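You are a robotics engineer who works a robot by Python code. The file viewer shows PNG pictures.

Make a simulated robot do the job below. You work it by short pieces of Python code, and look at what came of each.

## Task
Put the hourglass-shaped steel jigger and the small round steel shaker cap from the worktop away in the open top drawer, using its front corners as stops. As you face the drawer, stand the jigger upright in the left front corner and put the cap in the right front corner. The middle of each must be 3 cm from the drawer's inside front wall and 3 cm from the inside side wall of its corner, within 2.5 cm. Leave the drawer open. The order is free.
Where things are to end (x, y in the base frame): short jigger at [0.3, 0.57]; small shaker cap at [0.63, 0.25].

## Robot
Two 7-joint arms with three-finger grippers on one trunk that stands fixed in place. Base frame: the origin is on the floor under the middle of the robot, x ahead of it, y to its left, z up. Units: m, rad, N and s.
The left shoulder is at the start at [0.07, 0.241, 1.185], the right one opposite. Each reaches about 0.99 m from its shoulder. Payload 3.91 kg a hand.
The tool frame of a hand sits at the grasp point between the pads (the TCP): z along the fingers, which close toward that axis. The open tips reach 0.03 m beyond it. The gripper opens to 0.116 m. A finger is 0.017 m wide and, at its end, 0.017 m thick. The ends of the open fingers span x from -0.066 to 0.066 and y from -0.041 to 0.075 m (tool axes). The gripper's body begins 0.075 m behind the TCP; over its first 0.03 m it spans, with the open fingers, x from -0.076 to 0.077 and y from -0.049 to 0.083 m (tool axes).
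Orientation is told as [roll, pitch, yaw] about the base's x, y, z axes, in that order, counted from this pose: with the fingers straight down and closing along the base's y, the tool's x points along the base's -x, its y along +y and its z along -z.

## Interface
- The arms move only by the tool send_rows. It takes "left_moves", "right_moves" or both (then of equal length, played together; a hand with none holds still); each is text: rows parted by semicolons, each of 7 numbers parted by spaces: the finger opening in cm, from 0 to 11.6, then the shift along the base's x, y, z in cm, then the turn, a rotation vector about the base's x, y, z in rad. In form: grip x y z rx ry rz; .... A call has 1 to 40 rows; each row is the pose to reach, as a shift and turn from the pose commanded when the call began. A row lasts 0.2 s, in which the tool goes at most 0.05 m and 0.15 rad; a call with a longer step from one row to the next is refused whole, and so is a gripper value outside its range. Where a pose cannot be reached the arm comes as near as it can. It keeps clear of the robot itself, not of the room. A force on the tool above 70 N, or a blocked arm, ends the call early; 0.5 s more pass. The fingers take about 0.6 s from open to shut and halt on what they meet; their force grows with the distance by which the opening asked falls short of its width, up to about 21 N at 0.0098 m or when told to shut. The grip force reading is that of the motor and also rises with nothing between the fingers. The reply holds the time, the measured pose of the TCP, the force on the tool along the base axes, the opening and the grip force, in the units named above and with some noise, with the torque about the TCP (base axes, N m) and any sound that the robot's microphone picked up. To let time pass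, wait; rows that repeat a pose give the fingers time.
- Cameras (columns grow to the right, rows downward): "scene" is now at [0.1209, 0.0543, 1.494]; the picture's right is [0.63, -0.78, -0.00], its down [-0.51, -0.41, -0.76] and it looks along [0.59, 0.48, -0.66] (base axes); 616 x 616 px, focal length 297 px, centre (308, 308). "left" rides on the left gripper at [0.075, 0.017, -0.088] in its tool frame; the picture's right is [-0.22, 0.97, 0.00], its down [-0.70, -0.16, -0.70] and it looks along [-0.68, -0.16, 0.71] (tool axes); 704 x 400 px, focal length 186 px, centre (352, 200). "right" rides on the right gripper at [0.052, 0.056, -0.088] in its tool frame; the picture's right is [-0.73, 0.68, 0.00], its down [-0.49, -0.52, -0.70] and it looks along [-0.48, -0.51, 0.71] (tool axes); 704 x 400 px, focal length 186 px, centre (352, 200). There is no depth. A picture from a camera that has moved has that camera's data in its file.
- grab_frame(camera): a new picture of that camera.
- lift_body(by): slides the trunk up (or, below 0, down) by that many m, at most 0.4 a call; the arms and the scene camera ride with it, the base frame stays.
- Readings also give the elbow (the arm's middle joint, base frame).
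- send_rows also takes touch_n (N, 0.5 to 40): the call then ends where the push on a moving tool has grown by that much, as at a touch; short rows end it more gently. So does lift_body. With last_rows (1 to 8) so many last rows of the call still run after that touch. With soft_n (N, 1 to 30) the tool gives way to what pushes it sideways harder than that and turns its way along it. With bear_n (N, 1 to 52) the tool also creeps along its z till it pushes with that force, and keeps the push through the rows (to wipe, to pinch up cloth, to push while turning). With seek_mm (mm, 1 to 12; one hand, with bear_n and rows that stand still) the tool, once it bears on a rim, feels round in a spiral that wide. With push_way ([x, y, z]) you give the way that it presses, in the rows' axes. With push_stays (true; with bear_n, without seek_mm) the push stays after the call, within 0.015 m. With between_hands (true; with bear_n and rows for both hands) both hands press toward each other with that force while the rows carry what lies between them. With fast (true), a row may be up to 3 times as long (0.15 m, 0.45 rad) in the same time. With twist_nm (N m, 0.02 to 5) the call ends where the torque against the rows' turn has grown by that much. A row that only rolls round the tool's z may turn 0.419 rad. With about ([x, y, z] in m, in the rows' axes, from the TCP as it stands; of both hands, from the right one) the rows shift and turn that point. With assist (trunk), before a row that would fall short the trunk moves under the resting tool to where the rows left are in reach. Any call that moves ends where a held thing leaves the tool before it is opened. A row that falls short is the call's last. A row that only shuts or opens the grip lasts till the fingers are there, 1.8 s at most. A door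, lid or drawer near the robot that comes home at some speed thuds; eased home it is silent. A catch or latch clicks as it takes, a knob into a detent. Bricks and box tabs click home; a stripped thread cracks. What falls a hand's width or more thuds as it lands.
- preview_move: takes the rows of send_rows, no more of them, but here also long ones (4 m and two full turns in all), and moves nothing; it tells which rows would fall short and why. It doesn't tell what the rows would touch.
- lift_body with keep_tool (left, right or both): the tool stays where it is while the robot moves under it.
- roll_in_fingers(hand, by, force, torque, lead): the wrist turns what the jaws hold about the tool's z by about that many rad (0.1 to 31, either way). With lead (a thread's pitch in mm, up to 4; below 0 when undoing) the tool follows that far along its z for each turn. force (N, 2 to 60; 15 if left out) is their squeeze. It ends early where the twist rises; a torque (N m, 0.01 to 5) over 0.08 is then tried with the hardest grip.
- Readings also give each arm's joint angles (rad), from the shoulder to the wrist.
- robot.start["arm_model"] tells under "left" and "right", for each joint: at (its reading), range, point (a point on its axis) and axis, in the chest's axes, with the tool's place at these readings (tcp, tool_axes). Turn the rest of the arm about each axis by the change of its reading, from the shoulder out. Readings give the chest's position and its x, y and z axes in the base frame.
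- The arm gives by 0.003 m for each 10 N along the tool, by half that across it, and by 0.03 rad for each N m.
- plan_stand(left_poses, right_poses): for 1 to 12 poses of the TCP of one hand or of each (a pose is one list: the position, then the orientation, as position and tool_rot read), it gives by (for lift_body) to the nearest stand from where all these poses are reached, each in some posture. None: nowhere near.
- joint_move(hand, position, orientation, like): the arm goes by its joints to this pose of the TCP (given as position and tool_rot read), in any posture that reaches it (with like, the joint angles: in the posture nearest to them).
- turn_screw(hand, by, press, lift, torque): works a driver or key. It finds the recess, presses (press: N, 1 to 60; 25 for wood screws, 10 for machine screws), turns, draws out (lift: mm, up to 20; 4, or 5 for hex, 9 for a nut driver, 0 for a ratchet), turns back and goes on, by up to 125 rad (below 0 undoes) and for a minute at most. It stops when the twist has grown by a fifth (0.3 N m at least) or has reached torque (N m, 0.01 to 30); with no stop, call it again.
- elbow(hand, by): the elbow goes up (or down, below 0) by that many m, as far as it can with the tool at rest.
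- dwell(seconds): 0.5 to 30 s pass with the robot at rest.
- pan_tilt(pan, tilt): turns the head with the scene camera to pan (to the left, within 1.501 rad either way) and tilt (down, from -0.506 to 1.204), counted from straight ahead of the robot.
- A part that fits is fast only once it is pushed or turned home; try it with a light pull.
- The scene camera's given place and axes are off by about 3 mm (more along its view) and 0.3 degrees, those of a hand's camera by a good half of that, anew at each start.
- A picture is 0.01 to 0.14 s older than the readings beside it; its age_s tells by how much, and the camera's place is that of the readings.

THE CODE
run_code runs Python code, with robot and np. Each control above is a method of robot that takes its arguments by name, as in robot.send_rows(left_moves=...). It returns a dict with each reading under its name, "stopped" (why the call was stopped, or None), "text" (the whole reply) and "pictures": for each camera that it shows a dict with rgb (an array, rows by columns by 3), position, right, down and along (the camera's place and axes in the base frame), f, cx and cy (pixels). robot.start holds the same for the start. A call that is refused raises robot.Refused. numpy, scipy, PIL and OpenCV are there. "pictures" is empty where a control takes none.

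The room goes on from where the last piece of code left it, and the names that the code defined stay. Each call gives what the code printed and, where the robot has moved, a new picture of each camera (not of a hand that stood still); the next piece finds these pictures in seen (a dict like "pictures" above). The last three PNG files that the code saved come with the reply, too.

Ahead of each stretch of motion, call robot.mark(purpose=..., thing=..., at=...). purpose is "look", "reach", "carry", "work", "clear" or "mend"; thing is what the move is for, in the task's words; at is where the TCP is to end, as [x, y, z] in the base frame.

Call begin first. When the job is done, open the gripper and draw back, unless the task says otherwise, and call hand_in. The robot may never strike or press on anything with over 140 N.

Request:
begin()

```text
The code runs in /workdir/runs/start0.
time: 0.0
left_position: [0.4913, 0.5155, 1.2028]
left_tool_rot: [0.0, 0.0, -0.001]
left_contact_force: [-0.5, -0.7, -0.5]
left_moment: [0.0, -0.03, 0.01]
left_opening: 0.1162
left_gripper_force: 0.1
left_joint angles: [2.768, -0.077, -0.789, 1.686, 0.764, -1.485, -0.417]
left_elbow: [0.2264, 0.2345, 1.5235]
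right_position: [0.4365, 0.0056, 1.1969]
right_tool_rot: [0.0, 0.003, 0.0]
right_contact_force: [-0.8, -0.1, -0.5]
right_moment: [0.01, -0.04, -0.01]
right_opening: 0.1161
right_gripper_force: 0.0
right_joint angles: [2.368, 0.44, 1.346, 1.895, 1.724, 1.81, -2.365]
right_elbow: [0.3184, -0.3707, 1.4321]
trunk travel left (down, up): [-0.722, 0.118]
chest position: [0.0059, 0.0008, 1.185]
chest axes: [[1.0, 0.0002, -0.0034], [-0.0002, 1.0, -0.0008], [0.0034, 0.0008, 1.0]]
head pan, tilt: [0.681, 0.712]
at 0 s; pictures: scene, right, left
```

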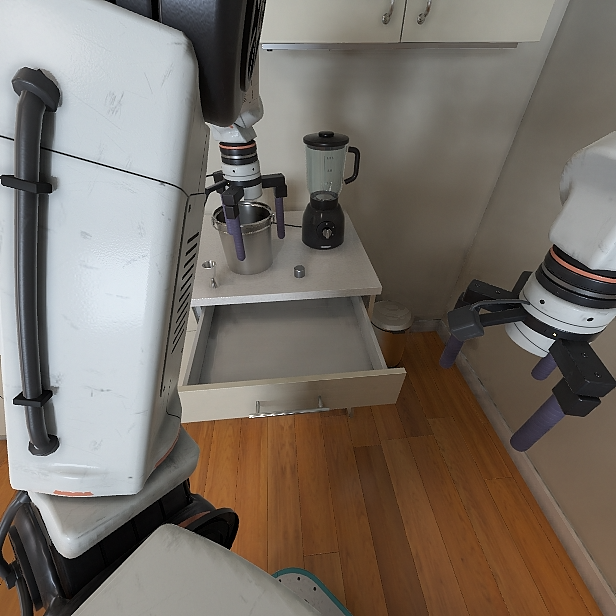

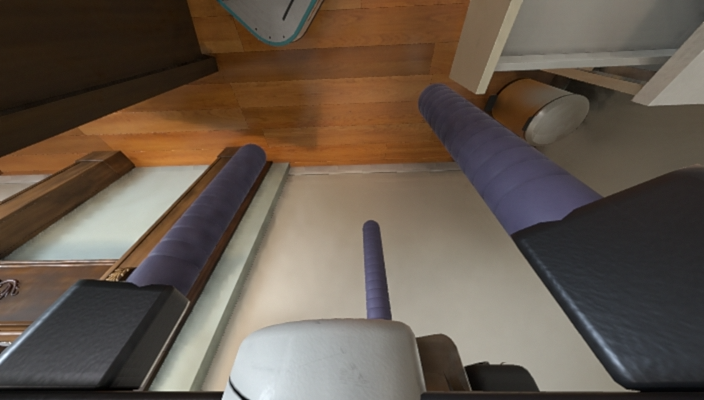

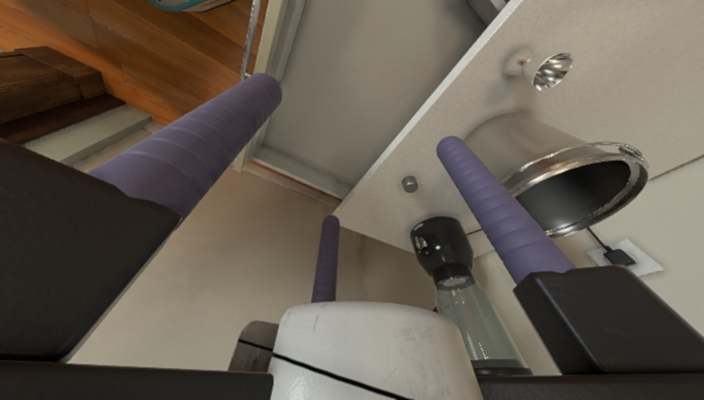

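```python
import cv2
from PIL import Image
S=robot.start
print(S.keys())
P0=S['pictures']
for k,p in P0.items():
    print(k,{a:(np.round(b,4) if a!='rgb' else b.shape) for a,b in p.items()})
def crop(p,x0,y0,x1,y1,s,name,grid=None):
    im=Image.fromarray(p['rgb'][y0:y1,x0:x1].astype(np.uint8)).resize(((x1-x0)*s,(y1-y0)*s),Image.BICUBIC)
    a=np.array(im)
    if grid:
        for x in range((x0//grid+1)*grid,x1,grid):
            cv2.line(a,(int((x-x0)*s),0),(int((x-x0)*s),8),(255,255,0),1);cv2.putText(a,str(x),(int((x-x0)*s)-10,20),0,0.35,(255,255,0),1)
        for y in range((y0//grid+1)*grid,y1,grid):
            cv2.line(a,(0,int((y-y0)*s)),(8,int((y-y0)*s)),(255,255,0),1);cv2.putText(a,str(y),(10,int((y-y0)*s)+4),0,0.35,(255,255,0),1)
    Image.fromarray(a).save(name)
crop(P0['scene'],165,190,425,430,4,'a.png',20)
crop(P0['left'],380,0,660,220,4,'b.png',20)
crop(P0['scene'],190,240,320,310,8,'c.png',10)
print(S['arm_model'])
```

```text
dict_keys(['stopped', 'text', 'time', 'left_position', 'left_tool_rot', 'left_contact_force', 'left_moment', 'left_opening', 'left_gripper_force', 'left_joint angles', 'left_elbow', 'right_position', 'right_tool_rot', 'right_contact_force', 'right_moment', 'right_opening', 'right_gripper_force', 'right_joint angles', 'right_elbow', 'trunk travel left (down, up)', 'chest position', 'chest axes', 'head pan, tilt', 'pictures', 'arm_model'])
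scene {'position': array([0.1209, 0.0543, 1.494 ]), 'right': array([ 0.6291, -0.7773, -0.0015]), 'down': array([-0.5104, -0.4116, -0.755 ]), 'along': array([ 0.5863,  0.4758, -0.6557]), 'f': np.float64(296.9), 'cx': np.float64(308.0), 'cy': np.float64(308.0), 'age_s': np.float64(0.046), 'rgb': (616, 616, 3)}
right {'position': array([0.3823, 0.0613, 1.284 ]), 'right': array([ 0.7329,  0.6804, -0.0015]), 'down': array([ 0.4866, -0.5225,  0.7001]), 'along': array([ 0.4756, -0.5138, -0.714 ]), 'f': np.float64(185.9), 'cx': np.float64(352.0), 'cy': np.float64(200.0), 'age_s': np.float64(0.045), 'rgb': (400, 704, 3)}
left {'position': array([0.4174, 0.5318, 1.2921]), 'right': array([ 0.2236,  0.9747, -0.    ]), 'down': array([ 0.6968, -0.1598,  0.6993]), 'along': array([ 0.6816, -0.1563, -0.7148]), 'f': np.float64(185.9), 'cx': np.float64(352.0), 'cy': np.float64(200.0), 'age_s': np.float64(0.041), 'rgb': (400, 704, 3)}
{'left': {'at': [2.76739, -0.07732, -0.78959, 1.68546, 0.76515, -1.48597, -0.41766], 'range': [[-1.15192, 2.96706], [-0.40143, 2.56563], [-2.56563, 2.56563], [0.03491, 2.51327], [-2.86234, 2.86234], [-2.86234, 2.86234], [-3.00197, 3.00197]], 'point': [[0.0659, 0.1641, 0.0007], [0.0659, 0.24, 0.0008], [0.106, 0.2314, 0.104], [0.2216, 0.2342, 0.3381], [0.3144, 0.3232, 0.3289], [0.4815, 0.5121, 0.2471], [0.4819, 0.5122, 0.1921]], 'axis': [[0.0, -1.0, -0.0008], [-0.9321, -0.0003, 0.3623], [-0.3612, 0.0779, -0.9292], [-0.6422, 0.7018, 0.3085], [-0.6303, -0.7124, 0.3084], [0.3474, -0.7924, 0.5014], [-0.0067, -0.0015, 1.0]], 'slides': [False, False, False, False, False, False, False], 'tcp': [0.4831, 0.5124, 0.0221], 'tool_axes': [[-1.0, 0.0005, -0.0067], [0.0005, 1.0, 0.0015], [0.0067, 0.0015, -1.0]]}, 'right': {'at': [2.36894, 0.44052, 1.34565, 1.89508, 1.72404, 1.80938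, -2.36492], 'range': [[-1.15192, 2.96706], [-0.40143, 2.56563], [-2.56563, 2.56563], [0.03491, 2.51327], [-2.86234, 2.86234], [-2.86234, 2.86234], [-3.00197, 3.00197]], 'point': [[0.0659, -0.166, 0.0005], [0.0659, -0.2419, 0.0004], [0.1358, -0.2894, 0.0725], [0.3134, -0.3713, 0.2455], [0.3656, -0.2541, 0.2582], [0.4254, 0.0035, 0.2396], [0.4257, 0.0036, 0.1846]], 'axis': [[0.0, -1.0, -0.0008], [0.7184, 0.0006, -0.6956], [0.6292, -0.4269, 0.6495], [-0.6341, 0.2013, 0.7466], [0.2256, 0.9717, -0.0704], [-0.6039, 0.6186, -0.5027], [0.0055, 0.0014, -1.0]], 'slides': [False, False, False, False, False, False, False], 'tcp': [0.4267, 0.0038, 0.0146], 'tool_axes': [[-1.0, 0.0004, -0.0055], [0.0004, 1.0, 0.0014], [0.0055, 0.0014, -1.0]]}}
at 0 s; pictures: a.png, b.png, c.png
```

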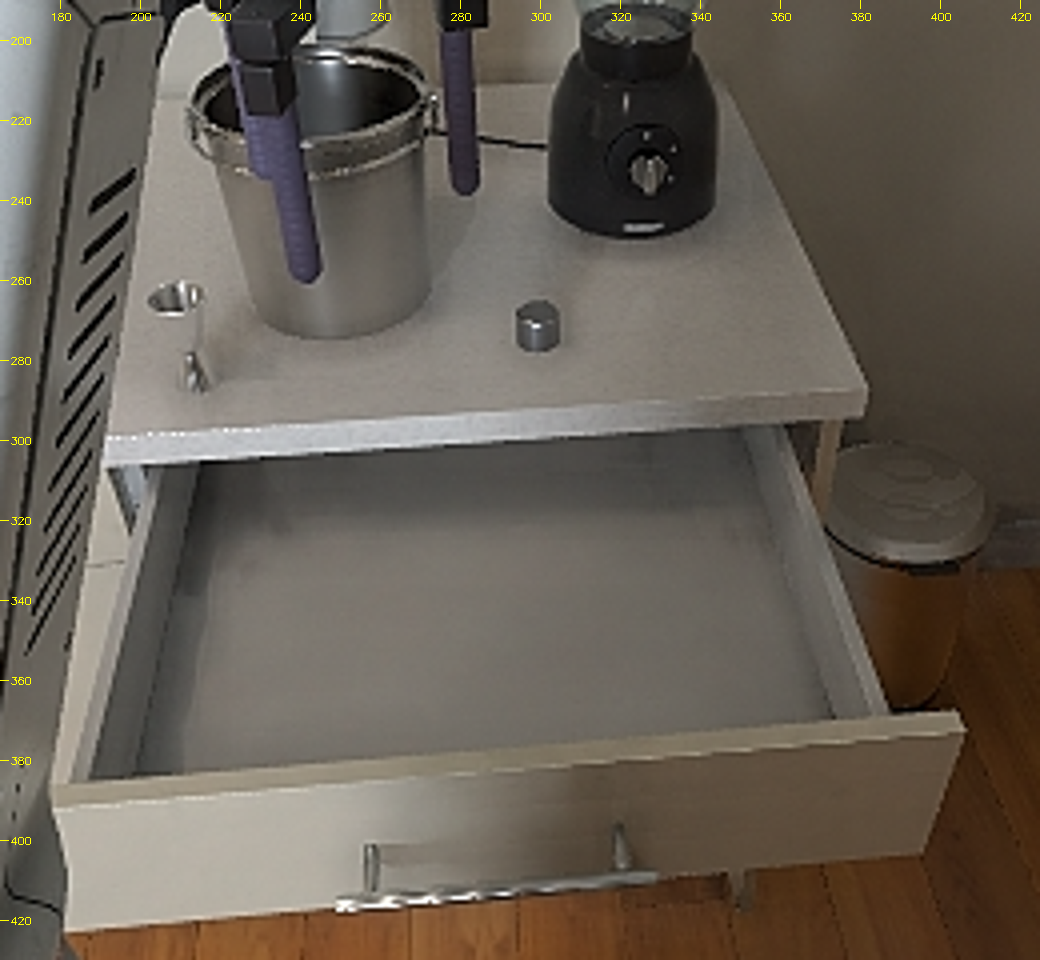

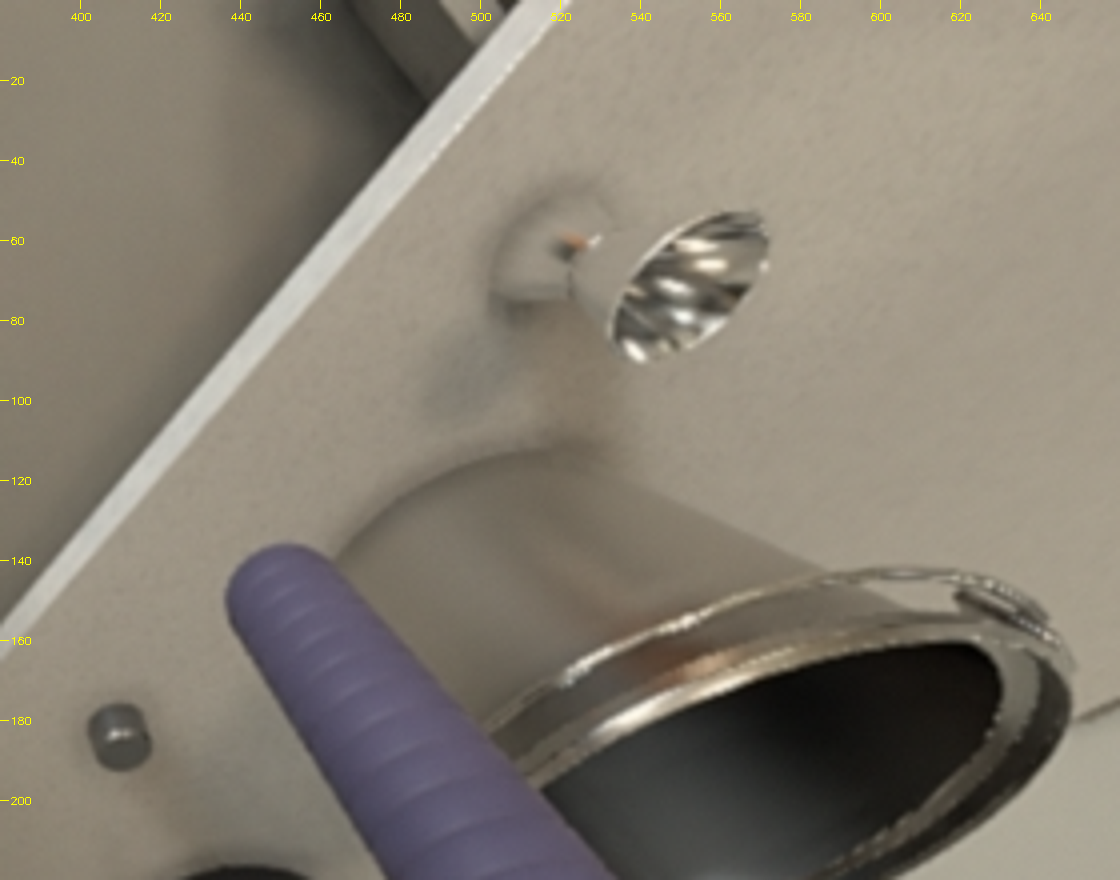

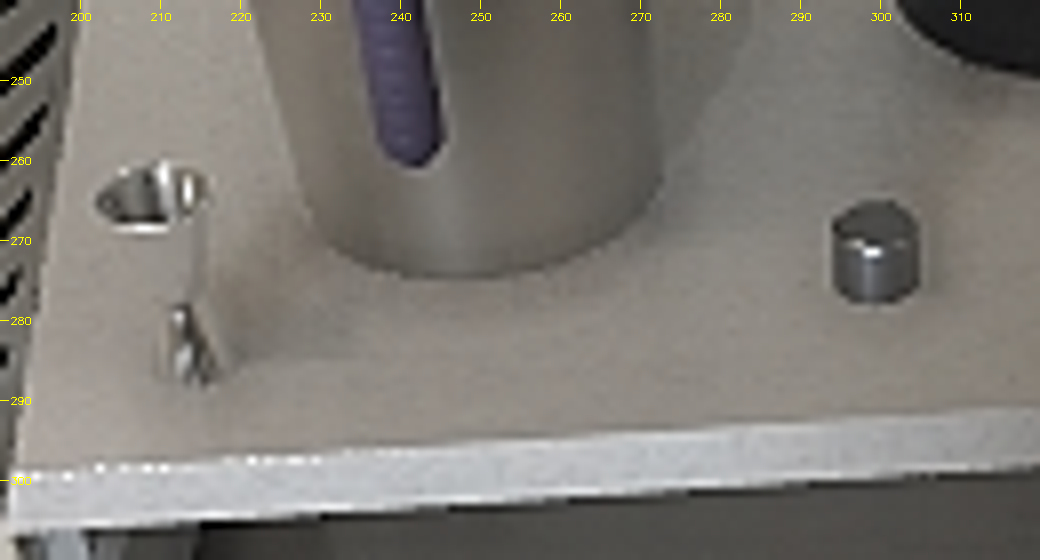

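```python
def ray(p,u,v):
    d=p['along']+p['right']*(u-p['cx'])/p['f']+p['down']*(v-p['cy'])/p['f']
    return np.array(p['position']),d/np.linalg.norm(d)
def tri(*obs):
    A=np.zeros((3,3));b=np.zeros(3);R=[]
    for p,u,v in obs:
        o,d=ray(p,u,v);M=np.eye(3)-np.outer(d,d);A+=M;b+=M@o;R.append((o,M))
    X=np.linalg.solve(A,b)
    return X.round(4),[round(float(np.linalg.norm(M@(X-o))),4) for o,M in R]
def onz(p,u,v,z):
    o,d=ray(p,u,v);return (o+d*(z-o[2])/d[2]).round(4)
def proj(p,X):
    d=np.asarray(X)-p['position'];z=d@p['along']
    return np.stack([p['cx']+p['f']*(d@p['right'])/z,p['cy']+p['f']*(d@p['down'])/z],-1)
sc,L,Rr=P0['scene'],P0['left'],P0['right']
print('cap',tri((sc,299.4,271.6),(L,410,184.2)))
print('jig top',tri((sc,209,264.7),(L,552.5,71.5)))
print('jig waist',tri((sc,212.3,278),(L,526,65)))
print('worktop corner',tri((sc,381.7,286),(L,333.5,214)))
crop(L,220,0,400,230,5,'a.png',20)
crop(Rr,430,0,704,150,4,'b.png',20)
crop(sc,340,270,420,410,7,'c.png',10)
```

```text
cap (array([0.7527, 0.6081, 0.9239]), [0.0047, 0.0047])
jig top (array([0.5256, 0.7725, 1.003 ]), [0.0024, 0.0024])
jig waist (array([0.525 , 0.7713, 0.9546]), [0.0018, 0.0018])
worktop corner (array([0.8725, 0.3637, 0.8933]), [0.0182, 0.0182])
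at 0 s; pictures: a.png, b.png, c.png
```

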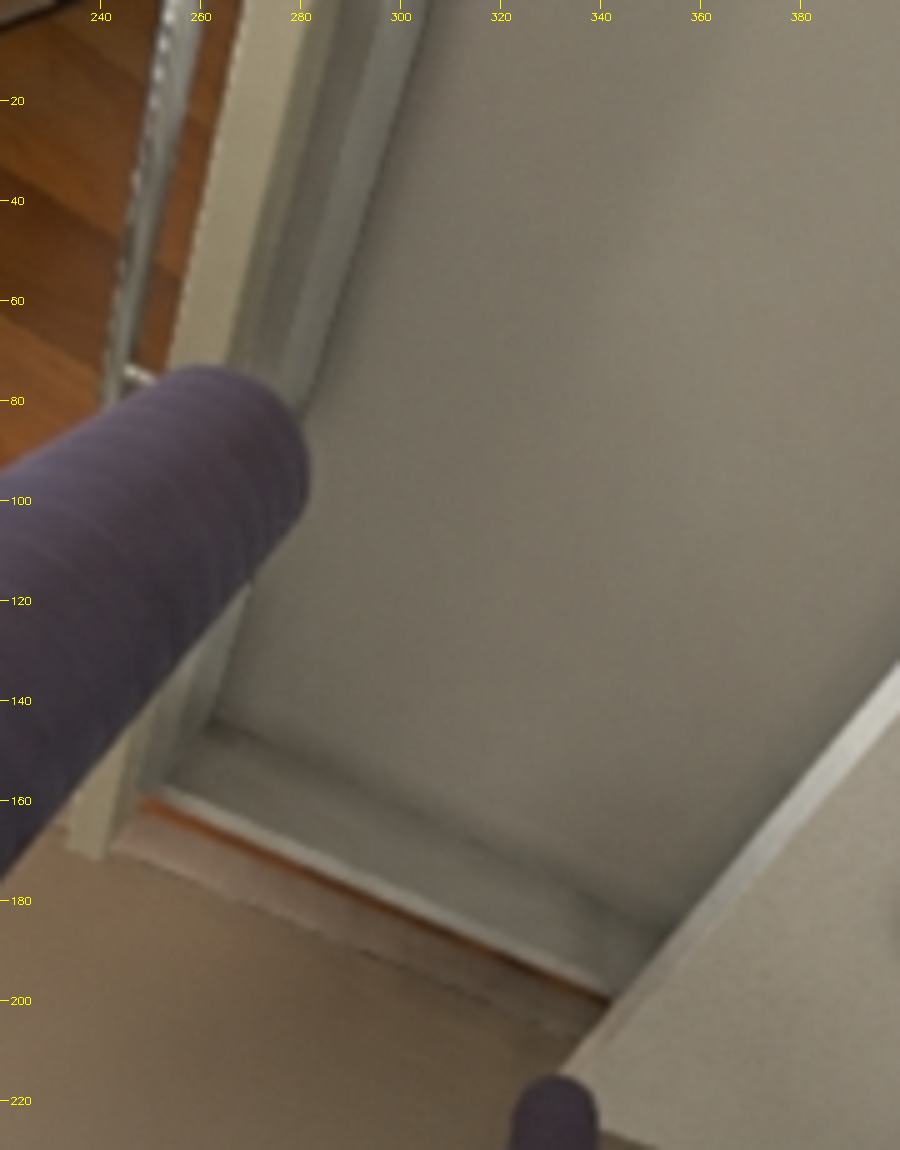

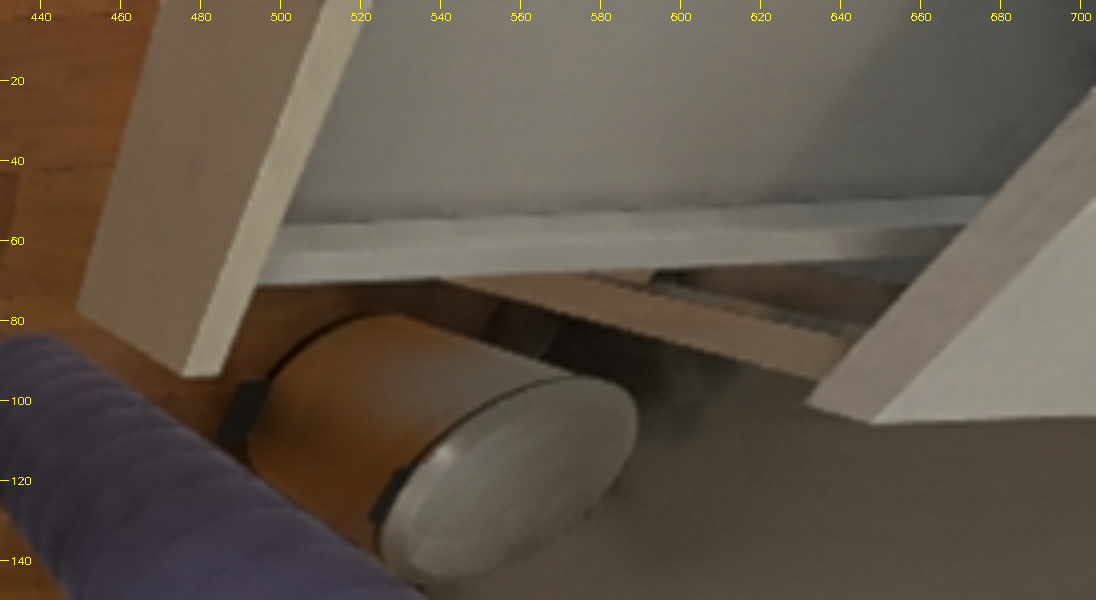

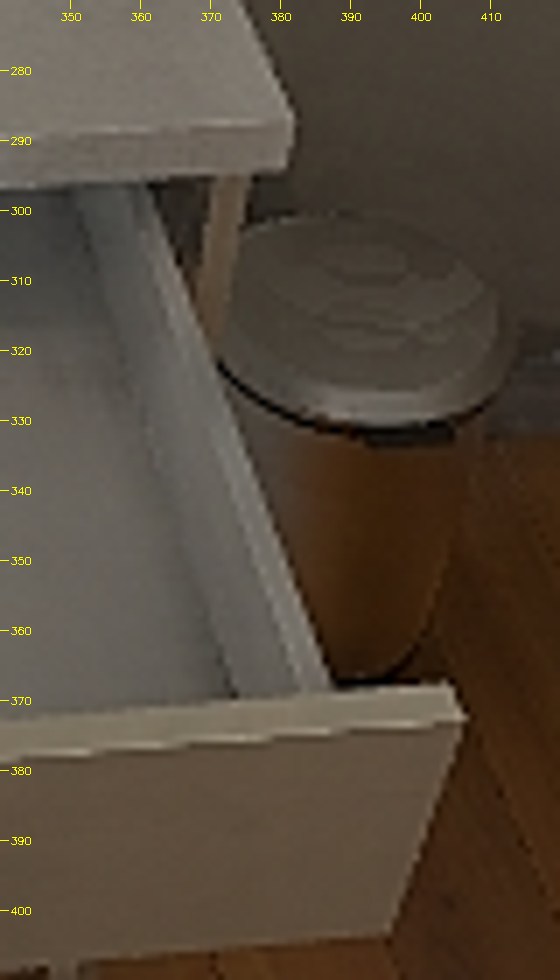

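```python
print('worktop corner top',tri((sc,382,286.5),(Rr,648.5,105.7)))
print('worktop corner bot',tri((sc,381,294.3),(Rr,631.3,100.7)))
print('front top outer R',tri((sc,406.5,372.6),(Rr,475.7,94),(L,232.8,170)))
print('front top inner R',tri((sc,403.8,367.5),(Rr,485,93.7),(L,240.6,172)))
print('front top outer R s/r',tri((sc,406.5,372.6),(Rr,475.7,94)))
print('front top inner R s/r',tri((sc,403.8,367.5),(Rr,485,93.7)))
print('front bot outer R',tri((sc,395.7,403),(Rr,449.2,77)))
crop(sc,170,290,250,430,7,'c.png',10)
crop(sc,195,250,230,295,24,'a.png',5)
crop(L,485,35,585,105,10,'b.png',10)
```

```text
worktop corner top (array([0.8813, 0.359 , 0.9046]), [0.0025, 0.0025])
worktop corner bot (array([0.8692, 0.3519, 0.8835]), [0.002, 0.002])
front top outer R (array([0.6341, 0.1498, 0.8752]), [0.0024, 0.0015, 0.002])
front top inner R (array([0.6476, 0.1629, 0.872 ]), [0.0021, 0.0018, 0.003])
front top outer R s/r (array([0.6312, 0.1486, 0.8808]), [0.0017, 0.0017])
front top inner R s/r (array([0.6502, 0.1631, 0.871 ]), [0.0012, 0.0012])
front bot outer R (array([0.6278, 0.1484, 0.746 ]), [0.0013, 0.0013])
at 0 s; pictures: c.png, a.png, b.png
```

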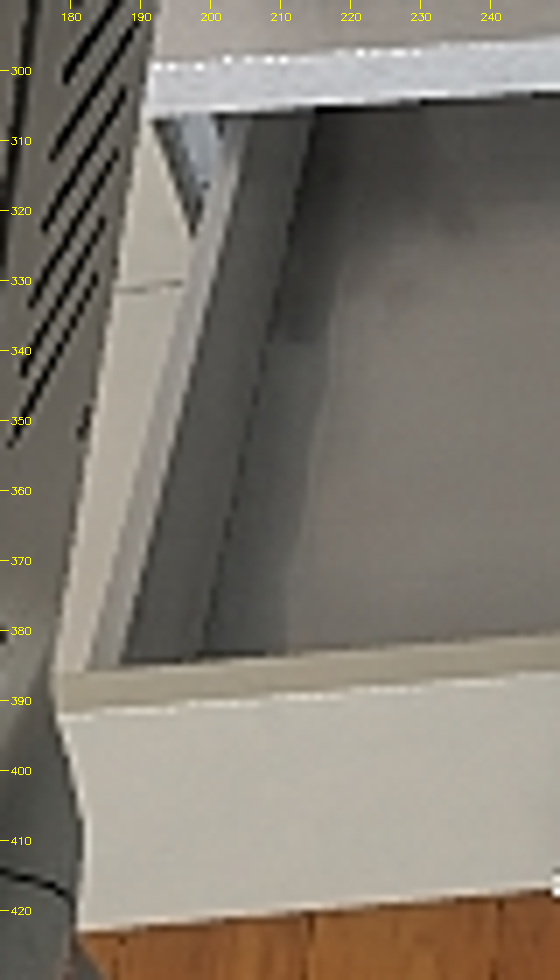

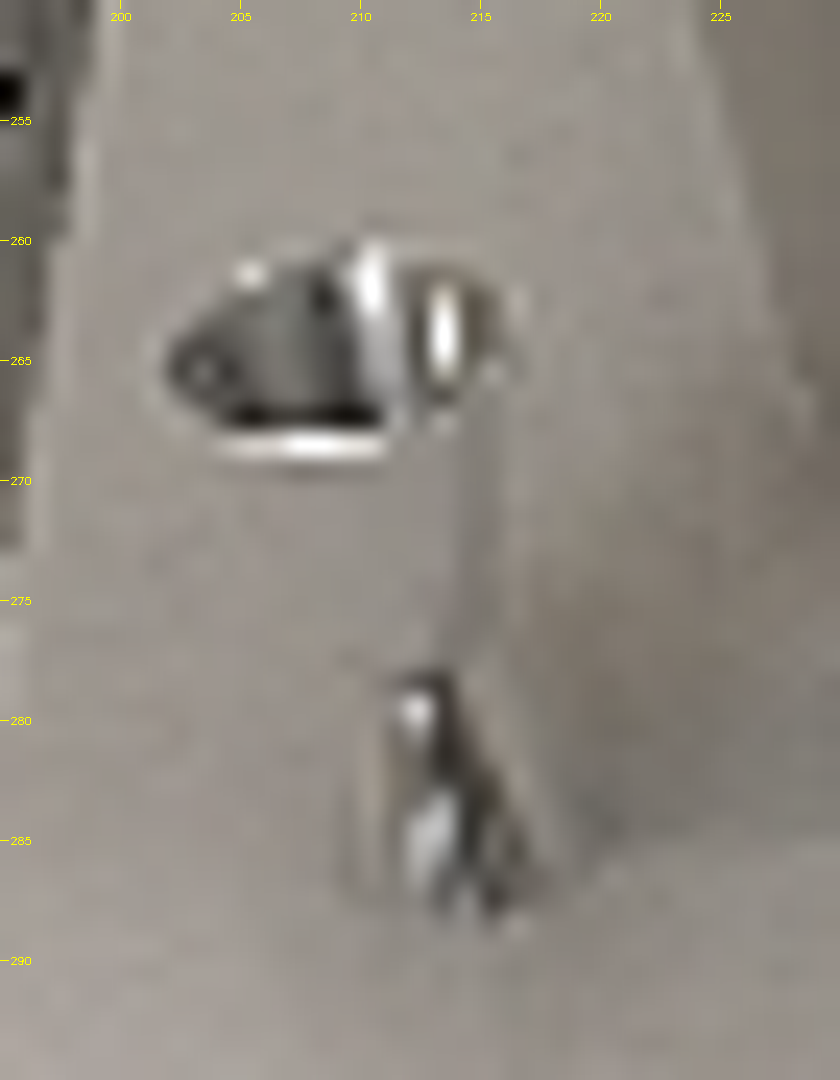

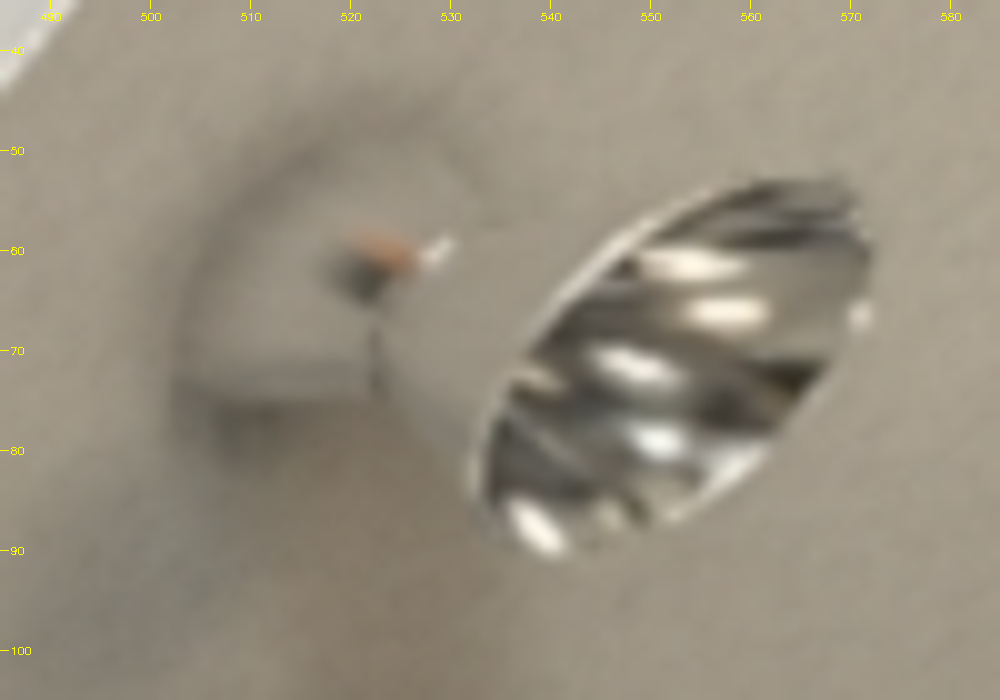

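```python
from scipy.optimize import least_squares
from scipy.spatial.transform import Rotation as Rot
names=['th','zw','bw','b0','b1','b2','zp','zs','zf','aL','aR','t','aP','aW']
x0=dict(th=np.radians(-44),zw=.91,bw=.87,b0=.55,b1=.568,b2=.58,zp=.875,zs=.84,zf=.77,aL=-.21,aR=.31,t=.012,aP=.35,aW=.38)
def W(m,a,b,z):
    c,s=np.cos(m['th']),np.sin(m['th']);return np.array([a*c-b*s,a*s+b*c,z])
def AB(m,X):
    c,s=np.cos(m['th']),np.sin(m['th']);return np.array([X[0]*c+X[1]*s,-X[0]*s+X[1]*c])
def lines(m):
    la=lambda b,z:(W(m,m['aL'],b,z),W(m,m['aR'],b,z))
    lb=lambda a,z:(W(m,a,m['b2'],z),W(m,a,m['bw'],z))
    return dict(wt=la(m['bw'],m['zw']),po=la(m['b0'],m['zp']),pi=la(m['b1'],m['zp']),fi=la(m['b2'],m['zs']),fo=la(m['b1'],m['zs']),ff=la(m['b2'],m['zf']),
      Li=lb(m['aL'],m['zs']),Lo=lb(m['aL']-m['t'],m['zs']),Lf=lb(m['aL'],m['zf']),Ri=lb(m['aR'],m['zs']),Ro=lb(m['aR']+m['t'],m['zs']),Rf=lb(m['aR'],m['zf']))
LO=[('scene',sc,dict(wt=[(192,299.3),(250,295.5),(382,286.5)],po=[(178.5,392),(250,386.3),(406.5,372.6)],pi=[(178,386),(250,380.3),(403.8,367.5)],Li=[(187,385),(205.5,306.5)],Lo=[(182,385),(202,306.5)],Lf=[(198,384),(214.5,306)],Ri=[(382.5,369),(358,296.5)],Ro=[(387.2,368.5),(361,296.3)],Rf=[(374,369.5),(350,297)])),
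 ('left',L,dict(wt=[(380,165),(523,0)],po=[(269,0),(253.5,74)],pi=[(281,0),(264.5,73)],fo=[(285,0),(268,74)],fi=[(296,0),(276,79)],ff=[(306,0),(281,83),(263,143)],Ri=[(253,157.5),(342,198)],Ro=[(249,159),(342,200.5)],Rf=[(263,143.5),(355,185)])),
 ('right',Rr,dict(Rf=[(501,56),(677,48.5)],Ri=[(497,63.5),(670,56)],Ro=[(494,71.5),(663,64)],po=[(511,0),(475.7,94)],pi=[(523,0),(485,93.7)],wt=[(648.5,105.7),(704,49.5)]))]
PO=[('cap',[('scene',sc,299.4,271.6),('left',L,410,184.2)]),('jt',[('scene',sc,209,264.6),('left',L,552.2,71.7)])]
pts0=dict(cap=[.753,.608,.924],jt=[.5256,.7725,1.003])
CO=[(lambda m:W(m,m['aP'],m['b0'],m['zp']),[('scene',sc,406.5,372.6),('right',Rr,475.7,94),('left',L,232.8,170)]),
    (lambda m:W(m,m['aP'],m['b1'],m['zp']),[('scene',sc,403.8,367.5),('right',Rr,485,93.7),('left',L,240.6,172)]),
    (lambda m:W(m,m['aW'],m['bw'],m['zw']),[('scene',sc,382,286.5),('right',Rr,648.5,105.7)])]
def corr(p,e):
    Rm=np.array([p['right'],p['down'],p['along']]).T
    R2=Rm@Rot.from_rotvec(e[3:]).as_matrix()
    q=dict(p);q['position']=np.array(p['position'])+Rm@e[:3];q['right'],q['down'],q['along']=R2.T
    return q
def unpack(x):
    m=dict(zip(names,x));k=len(names)
    E={c:x[k+6*i:k+6*i+6] for i,c in enumerate(['scene','left','right'])};k+=18
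    pts={n:x[k+3*i:k+3*i+3] for i,(n,_) in enumerate(PO)}
    return m,E,pts
def res(x):
    m,E,pts=unpack(x);r=[];ln=lines(m)
    for c,p,obs in LO:
        q=corr(p,E[c])
        for n,uv in obs.items():
            A,B=ln[n];nn=np.cross(A-q['position'],B-q['position']);nn/=np.hypot(nn@q['right'],nn@q['down'])
            for u,v in uv:
                r.append(nn@(q['along']*q['f']+q['right']*(u-q['cx'])+q['down']*(v-q['cy']))/.6)
    for n,obs in PO:
        for c,p,u,v in obs: r+=list((proj(corr(p,E[c]),pts[n])-[u,v])/.6)
    for fn,obs in CO:
        for c,p,u,v in obs: r+=list((proj(corr(p,E[c]),fn(m))-[u,v])/.6)
    for c in E:
        k=1 if c=='scene' else .65
        r+=list(E[c][:3]/(.003*k))+list(E[c][3:]/(.005*k))
    return np.array(r)
def fit():
    global m,E,pts
    X0=np.concatenate([[x0[n] for n in names],np.zeros(18)]+[pts0[n] for n,_ in PO])
    s=least_squares(res,X0,x_scale=.01,loss='soft_l1');m,E,pts=unpack(s.x)
    print({k:round(float(v),4) for k,v in m.items()},np.degrees(m['th']));print({k:v.round(4) for k,v in E.items()});print({k:v.round(4) for k,v in pts.items()});print(np.round(s.fun,1))
fit()
print('targets',W(m,m['aL']+.03,m['b2']+.03,m['zf']),W(m,m['aR']-.03,m['b2']+.03,m['zf']))
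```

```text
{'th': -0.7842, 'zw': 0.9073, 'bw': 0.8664, 'b0': 0.5525, 'b1': 0.5695, 'b2': 0.5834, 'zp': 0.8744, 'zs': 0.8469, 'zf': 0.7668, 'aL': -0.2155, 'aR': 0.2983, 't': 0.0121, 'aP': 0.3418, 'aW': 0.3646} -44.93000247140298
{'scene': array([ 0.0013,  0.0004, -0.0003, -0.006 , -0.0035, -0.0041]), 'left': array([ 0.0002,  0.0005,  0.0001, -0.0027, -0.0038,  0.001 ]), 'right': array([-0.0001, -0.0007, -0.0003,  0.0031,  0.0001, -0.0011])}
{'cap': array([0.7516, 0.6073, 0.9209]), 'jt': array([0.5323, 0.7875, 0.9856])}
[ 0.7  0.5 -0.6 -0.4  0.3 -0.1 -0.6  0.   0.4  0.5 -0.2  0.1  0.1 -0.6
  0.  -1.7  0.7 -1.1  0.   1.   0.5  0.6 -0.3 -0.5 -0.4  1.2 -0.7  2.6
 -0.4  1.  -2.5  0.5 -0.1 -0.6 -0.3  1.7 -0.9  0.9 -0.1 -3.6 -0.5  0.4
 -0.3  0.1  0.4  0.2  1.1 -0.   0.2 -0.8 -0.3  0.8 -0.1  0.1 -0.   0.1
  0.2 -0.   0.  -0.  -0.2  0.1  0.1 -0.1  0.9 -0.8  0.4 -0.4 -0.8 -0.2
 -0.9  0.4 -0.4  0.6 -0.3 -0.1  0.4  0.1 -0.1 -1.2 -0.7 -0.8  0.1  0.3
  0.  -0.8 -1.2  0.3 -0.1 -0.4 -0.2  1.   0.  -0.3]
targets [0.30189584 0.56529965 0.76684074] [0.62315582 0.24482367 0.76684074]
at 0 s; pictures: none, as the robot has not moved
```

```python
scC,LC=corr(sc,E['scene']),corr(L,E['left'])
zw=m['zw']
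print('jig base',onz(LC,517.5,62.5,zw),onz(scC,214,285,zw))
print('bucket base',[onz(scC,u,v,zw) for u,v in [(229.5,268),(237,273),(247,274.6),(260,272.5),(269,267.5),(272.7,262)]])
crop(sc,195,120,305,280,6,'a.png',10)
crop(sc,430,230,616,460,5,'b.png',20)
crop(L,440,100,670,250,5,'c.png',20)
```

```text
jig base [0.5336 0.7895 0.9073] [0.5309 0.7875 0.9073]
bucket base [array([0.6278, 0.8266, 0.9073]), array([0.6241, 0.7822, 0.9073]), array([0.6395, 0.7482, 0.9073]), array([0.6766, 0.7228, 0.9073]), array([0.7184, 0.7207, 0.9073]), array([0.7524, 0.7357, 0.9073])]
at 0 s; pictures: a.png, b.png, c.png
```

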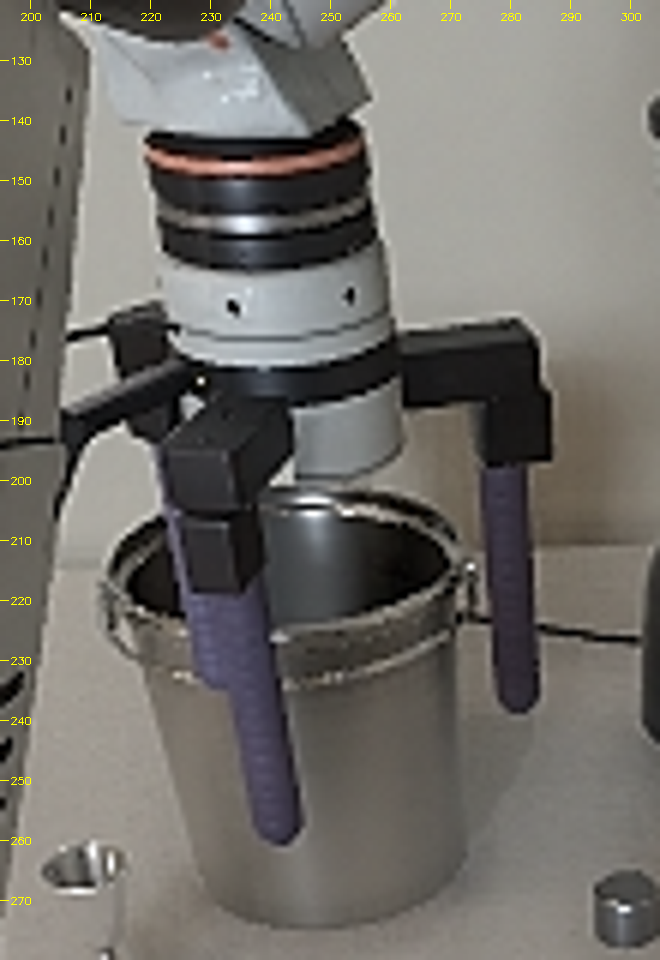

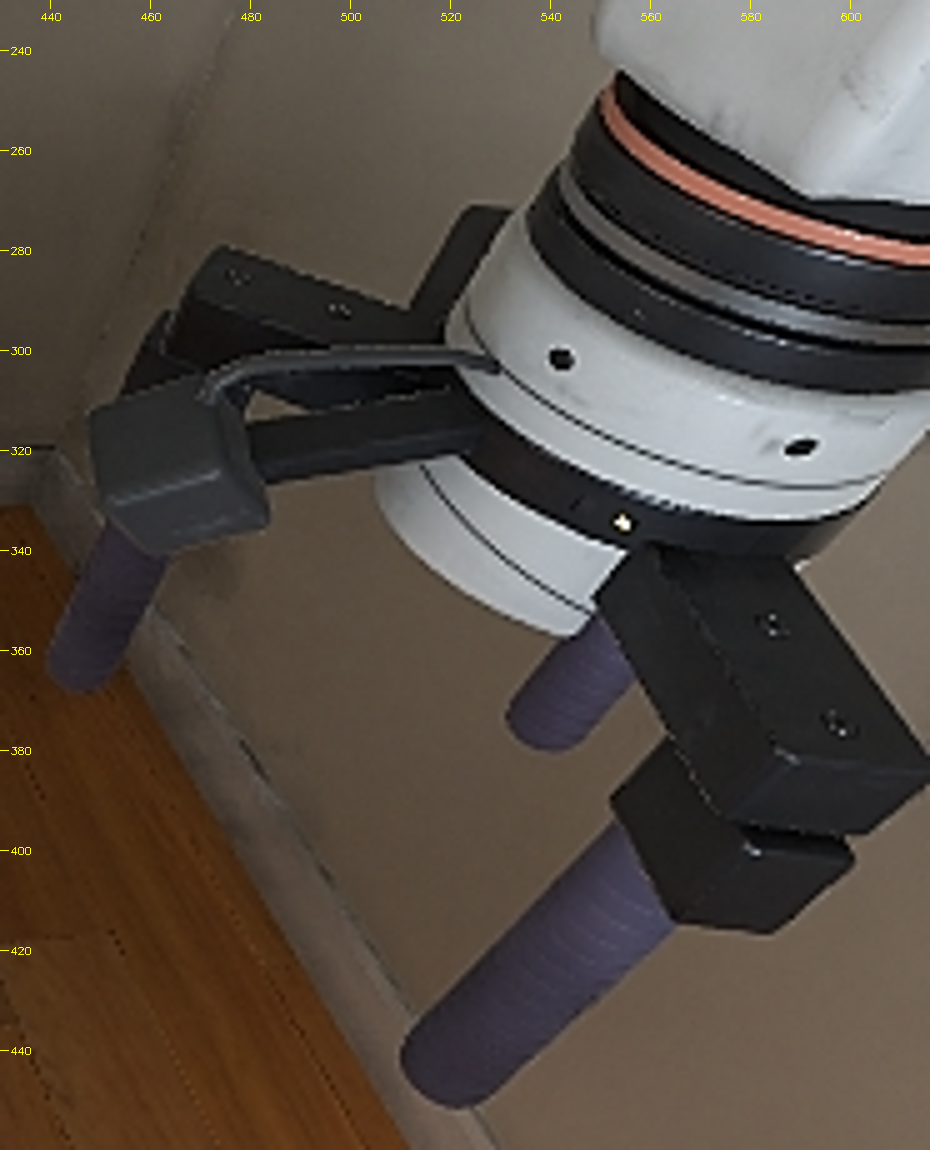

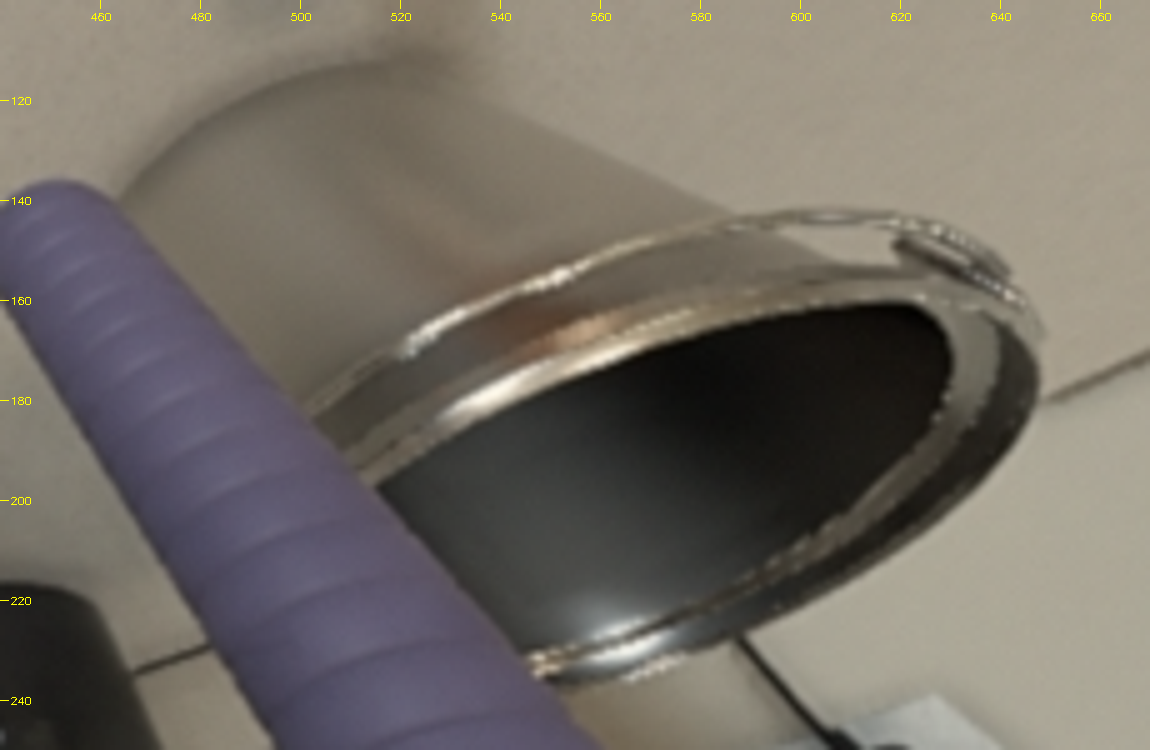

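```python
def circfit(Pn):
    Pn=np.array(Pn)[:,:2];s=least_squares(lambda c:np.linalg.norm(Pn-c[:2],axis=1)-c[2],[*Pn.mean(0),.03]);return s.x.round(4),round(float(np.abs(s.fun).max()),4)
print('bucket base',circfit([onz(scC,u,v,zw) for u,v in [(229.5,268),(237,273),(247,274.6),(260,272.5),(269,267.5),(272.7,262)]]))
rimS=[(212.5,216),(221,206),(246,201.3),(262,204),(271.7,212),(263,222.5),(245,226.8),(220,224)]
rimL=[(510,191),(540,174),(580,161),(620,155.5),(643,166),(648,178),(630,200),(600,220),(570,234),(550,237)]
for z in (1.04,1.06,1.07,1.08,1.09,1.1):
    print(z,circfit([onz(scC,u,v,z) for u,v in rimS]),circfit([onz(LC,u,v,z) for u,v in rimL]))
jr=[(532,83),(536,72),(545,61),(556,54),(567,52.7),(572,60),(570,69),(562,80),(552,87),(541,90.6),(534,88)]
for z in (.98,.985,.99,.995):print('jig',z,circfit([onz(LC,u,v,z) for u,v in jr]),onz(scC,209,264.6,z))
print('jig base',circfit([onz(LC,u,v,zw) for u,v in [(503,73),(504,63),(510,53.5),(520,48),(529,49),(533,55)]]))
def ring(c,r,n=60):
    t=np.linspace(0,2*np.pi,n);return np.array(c)+r*np.stack([np.cos(t),np.sin(t),0*t],1)
def overlay(p,x0,y0,x1,y1,s,name,polys,grid=20):
    crop(p,x0,y0,x1,y1,s,name,grid);a=np.array(Image.open(name))
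    for P in polys:
        P=np.array(P)
        if ((P-p['position'])@p['along']).min()<0.01: continue
        uv=(proj(p,P)-[x0,y0])*s;cv2.polylines(a,[uv.round().astype(np.int32)],False,(0,255,0),1,cv2.LINE_AA)
    Image.fromarray(a).save(name)
T=np.array(S['left_position'])
g=[]
for ang in (90,210,330):
    d=np.array([np.cos(np.radians(ang)),np.sin(np.radians(ang)),0])
    for dz in(-.03,0,.05,.075,.1):g.append(ring(T+d*.0665+[0,0,dz],.0085))
for dz in(.075,.1,.15,.2):g.append(ring(T+[0,0,dz],.04))
overlay(scC,195,120,320,295,6,'a.png',g+[ring([.7516,.6073,zw],.017),ring([.7516,.6073,zw+.028],.017),ring([.5325,.788,zw],.018),ring([.5325,.788,.986],.021)],10)
crop(sc,285,258,315,285,30,'b.png',5)
crop(L,395,168,425,198,30,'c.png',5)
```

```text
bucket base (array([0.7022, 0.7983, 0.0798]), 0.0006)
1.04 (array([0.7733, 0.8956, 0.1091]), 0.0042) (array([0.7759, 0.8632, 0.124 ]), 0.0092)
1.06 (array([0.7446, 0.8585, 0.1043]), 0.004) (array([0.7476, 0.8369, 0.1142]), 0.0085)
1.07 (array([0.7302, 0.84  , 0.1019]), 0.004) (array([0.7334, 0.8238, 0.1093]), 0.0082)
1.08 (array([0.7158, 0.8214, 0.0995]), 0.0039) (array([0.7192, 0.8107, 0.1044]), 0.0077)
1.09 (array([0.7015, 0.8028, 0.0971]), 0.0038) (array([0.705 , 0.7976, 0.0994]), 0.0074)
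1.1 (array([0.6871, 0.7842, 0.0947]), 0.0037) (array([0.6908, 0.7844, 0.0945]), 0.007)
jig 0.98 (array([0.5355, 0.7919, 0.0226]), 0.0007) [0.5366 0.7958 0.98  ]
jig 0.985 (array([0.5336, 0.7877, 0.0223]), 0.0007) [0.5326 0.7886 0.985 ]
jig 0.99 (array([0.5317, 0.7836, 0.0219]), 0.0007) [0.5286 0.7813 0.99  ]
jig 0.995 (array([0.5298, 0.7794, 0.0216]), 0.0006) [0.5245 0.7741 0.995 ]
jig base (array([0.5341, 0.7887, 0.0214]), 0.0013)
at 0 s; pictures: a.png, b.png, c.png
```

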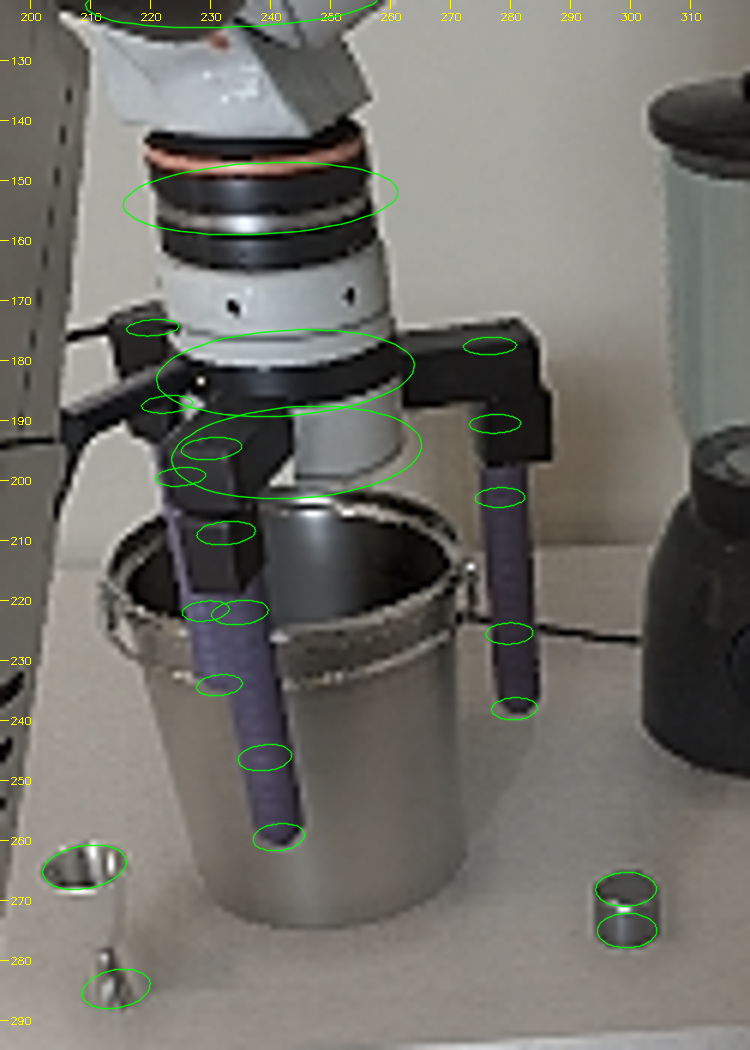

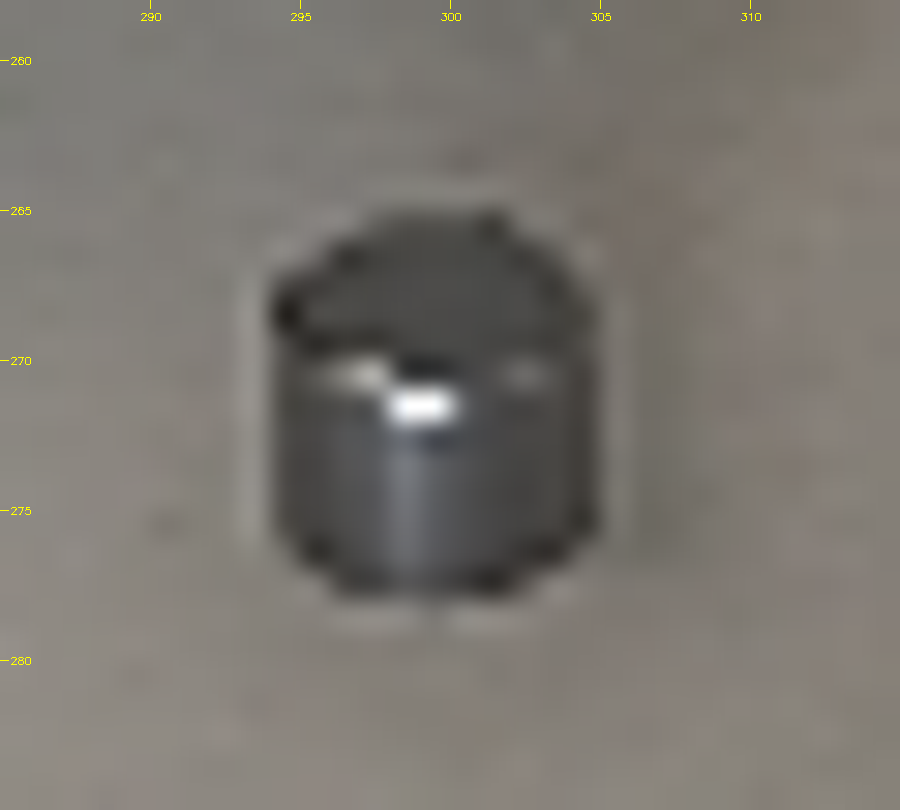

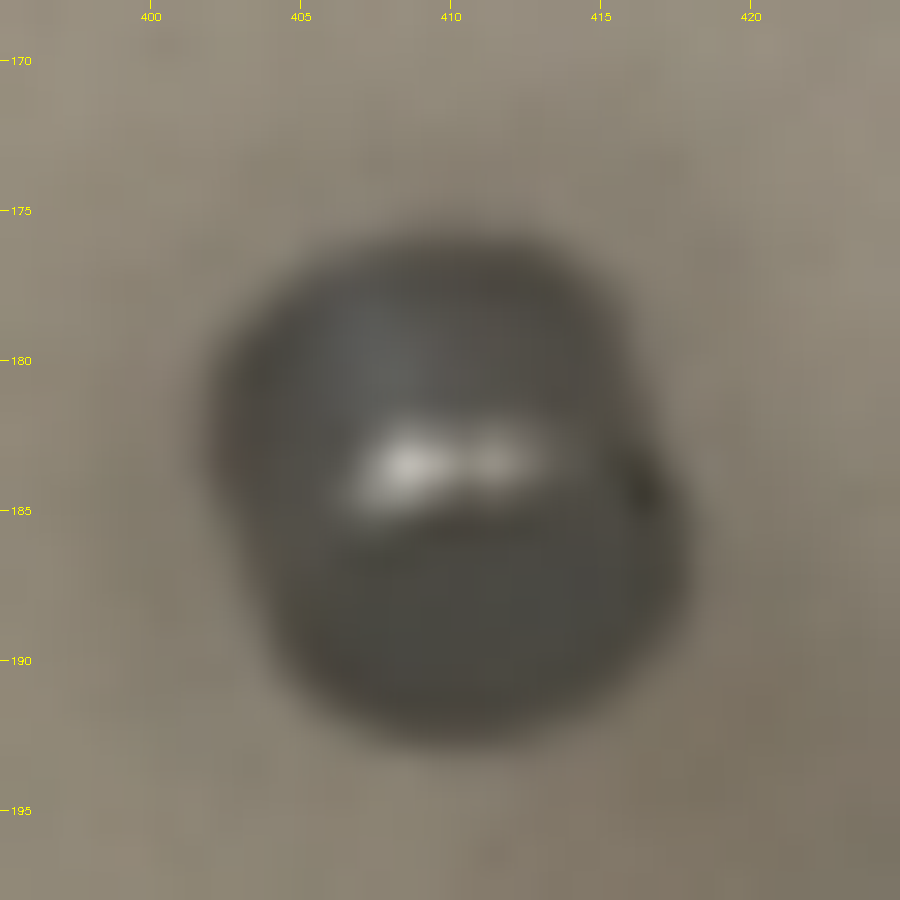

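```python
from scipy.interpolate import CubicSpline, PchipInterpolator
cmd=dict(p=np.array(S['left_position'],float),R=Rot.from_euler('xyz',S['left_tool_rot']),g=11.6)
def yaw(d):return Rot.from_euler('z',d,degrees=True)
def rowtxt(rows):
    return '; '.join('%.2f %.3f %.3f %.3f %.4f %.4f %.4f'%(g,*((np.array(p)-cmd['p'])*100),*(R*cmd['R'].inv()).as_rotvec()) for g,p,R in rows)
seq=[(8,[.533,.788,1.05],yaw(-30)),(8,[.533,.788,.97],yaw(-30)),(8,[.533,.788,1.02],yaw(-30)),(8,[.31,.565,1.0],yaw(-30)),(8,[.31,.565,.83],yaw(-30)),(8,[.31,.565,.97],yaw(-30)),(8,[.7516,.6073,1.0],yaw(-60)),(8,[.7516,.6073,.943],yaw(-60)),(8,[.7516,.6073,.99],yaw(-60)),(8,[.623,.252,.95],yaw(-60)),(8,[.623,.252,.803],yaw(-60))]
print(robot.preview_move(left_moves=rowtxt(seq))['text'])
print(robot.plan_stand(left_poses=[[*p,*R.as_euler('xyz')] for g,p,R in seq])['text'])
```

```text
left hand would fall short: row 7, 8, 9 (row 7: the arm is stretched; short by 0.011 m and 0.017 rad; another posture of the arm reaches the last pose; with assist the robot looks for a place from which the rows are in reach)
by: None
at 0 s; pictures: scene
```

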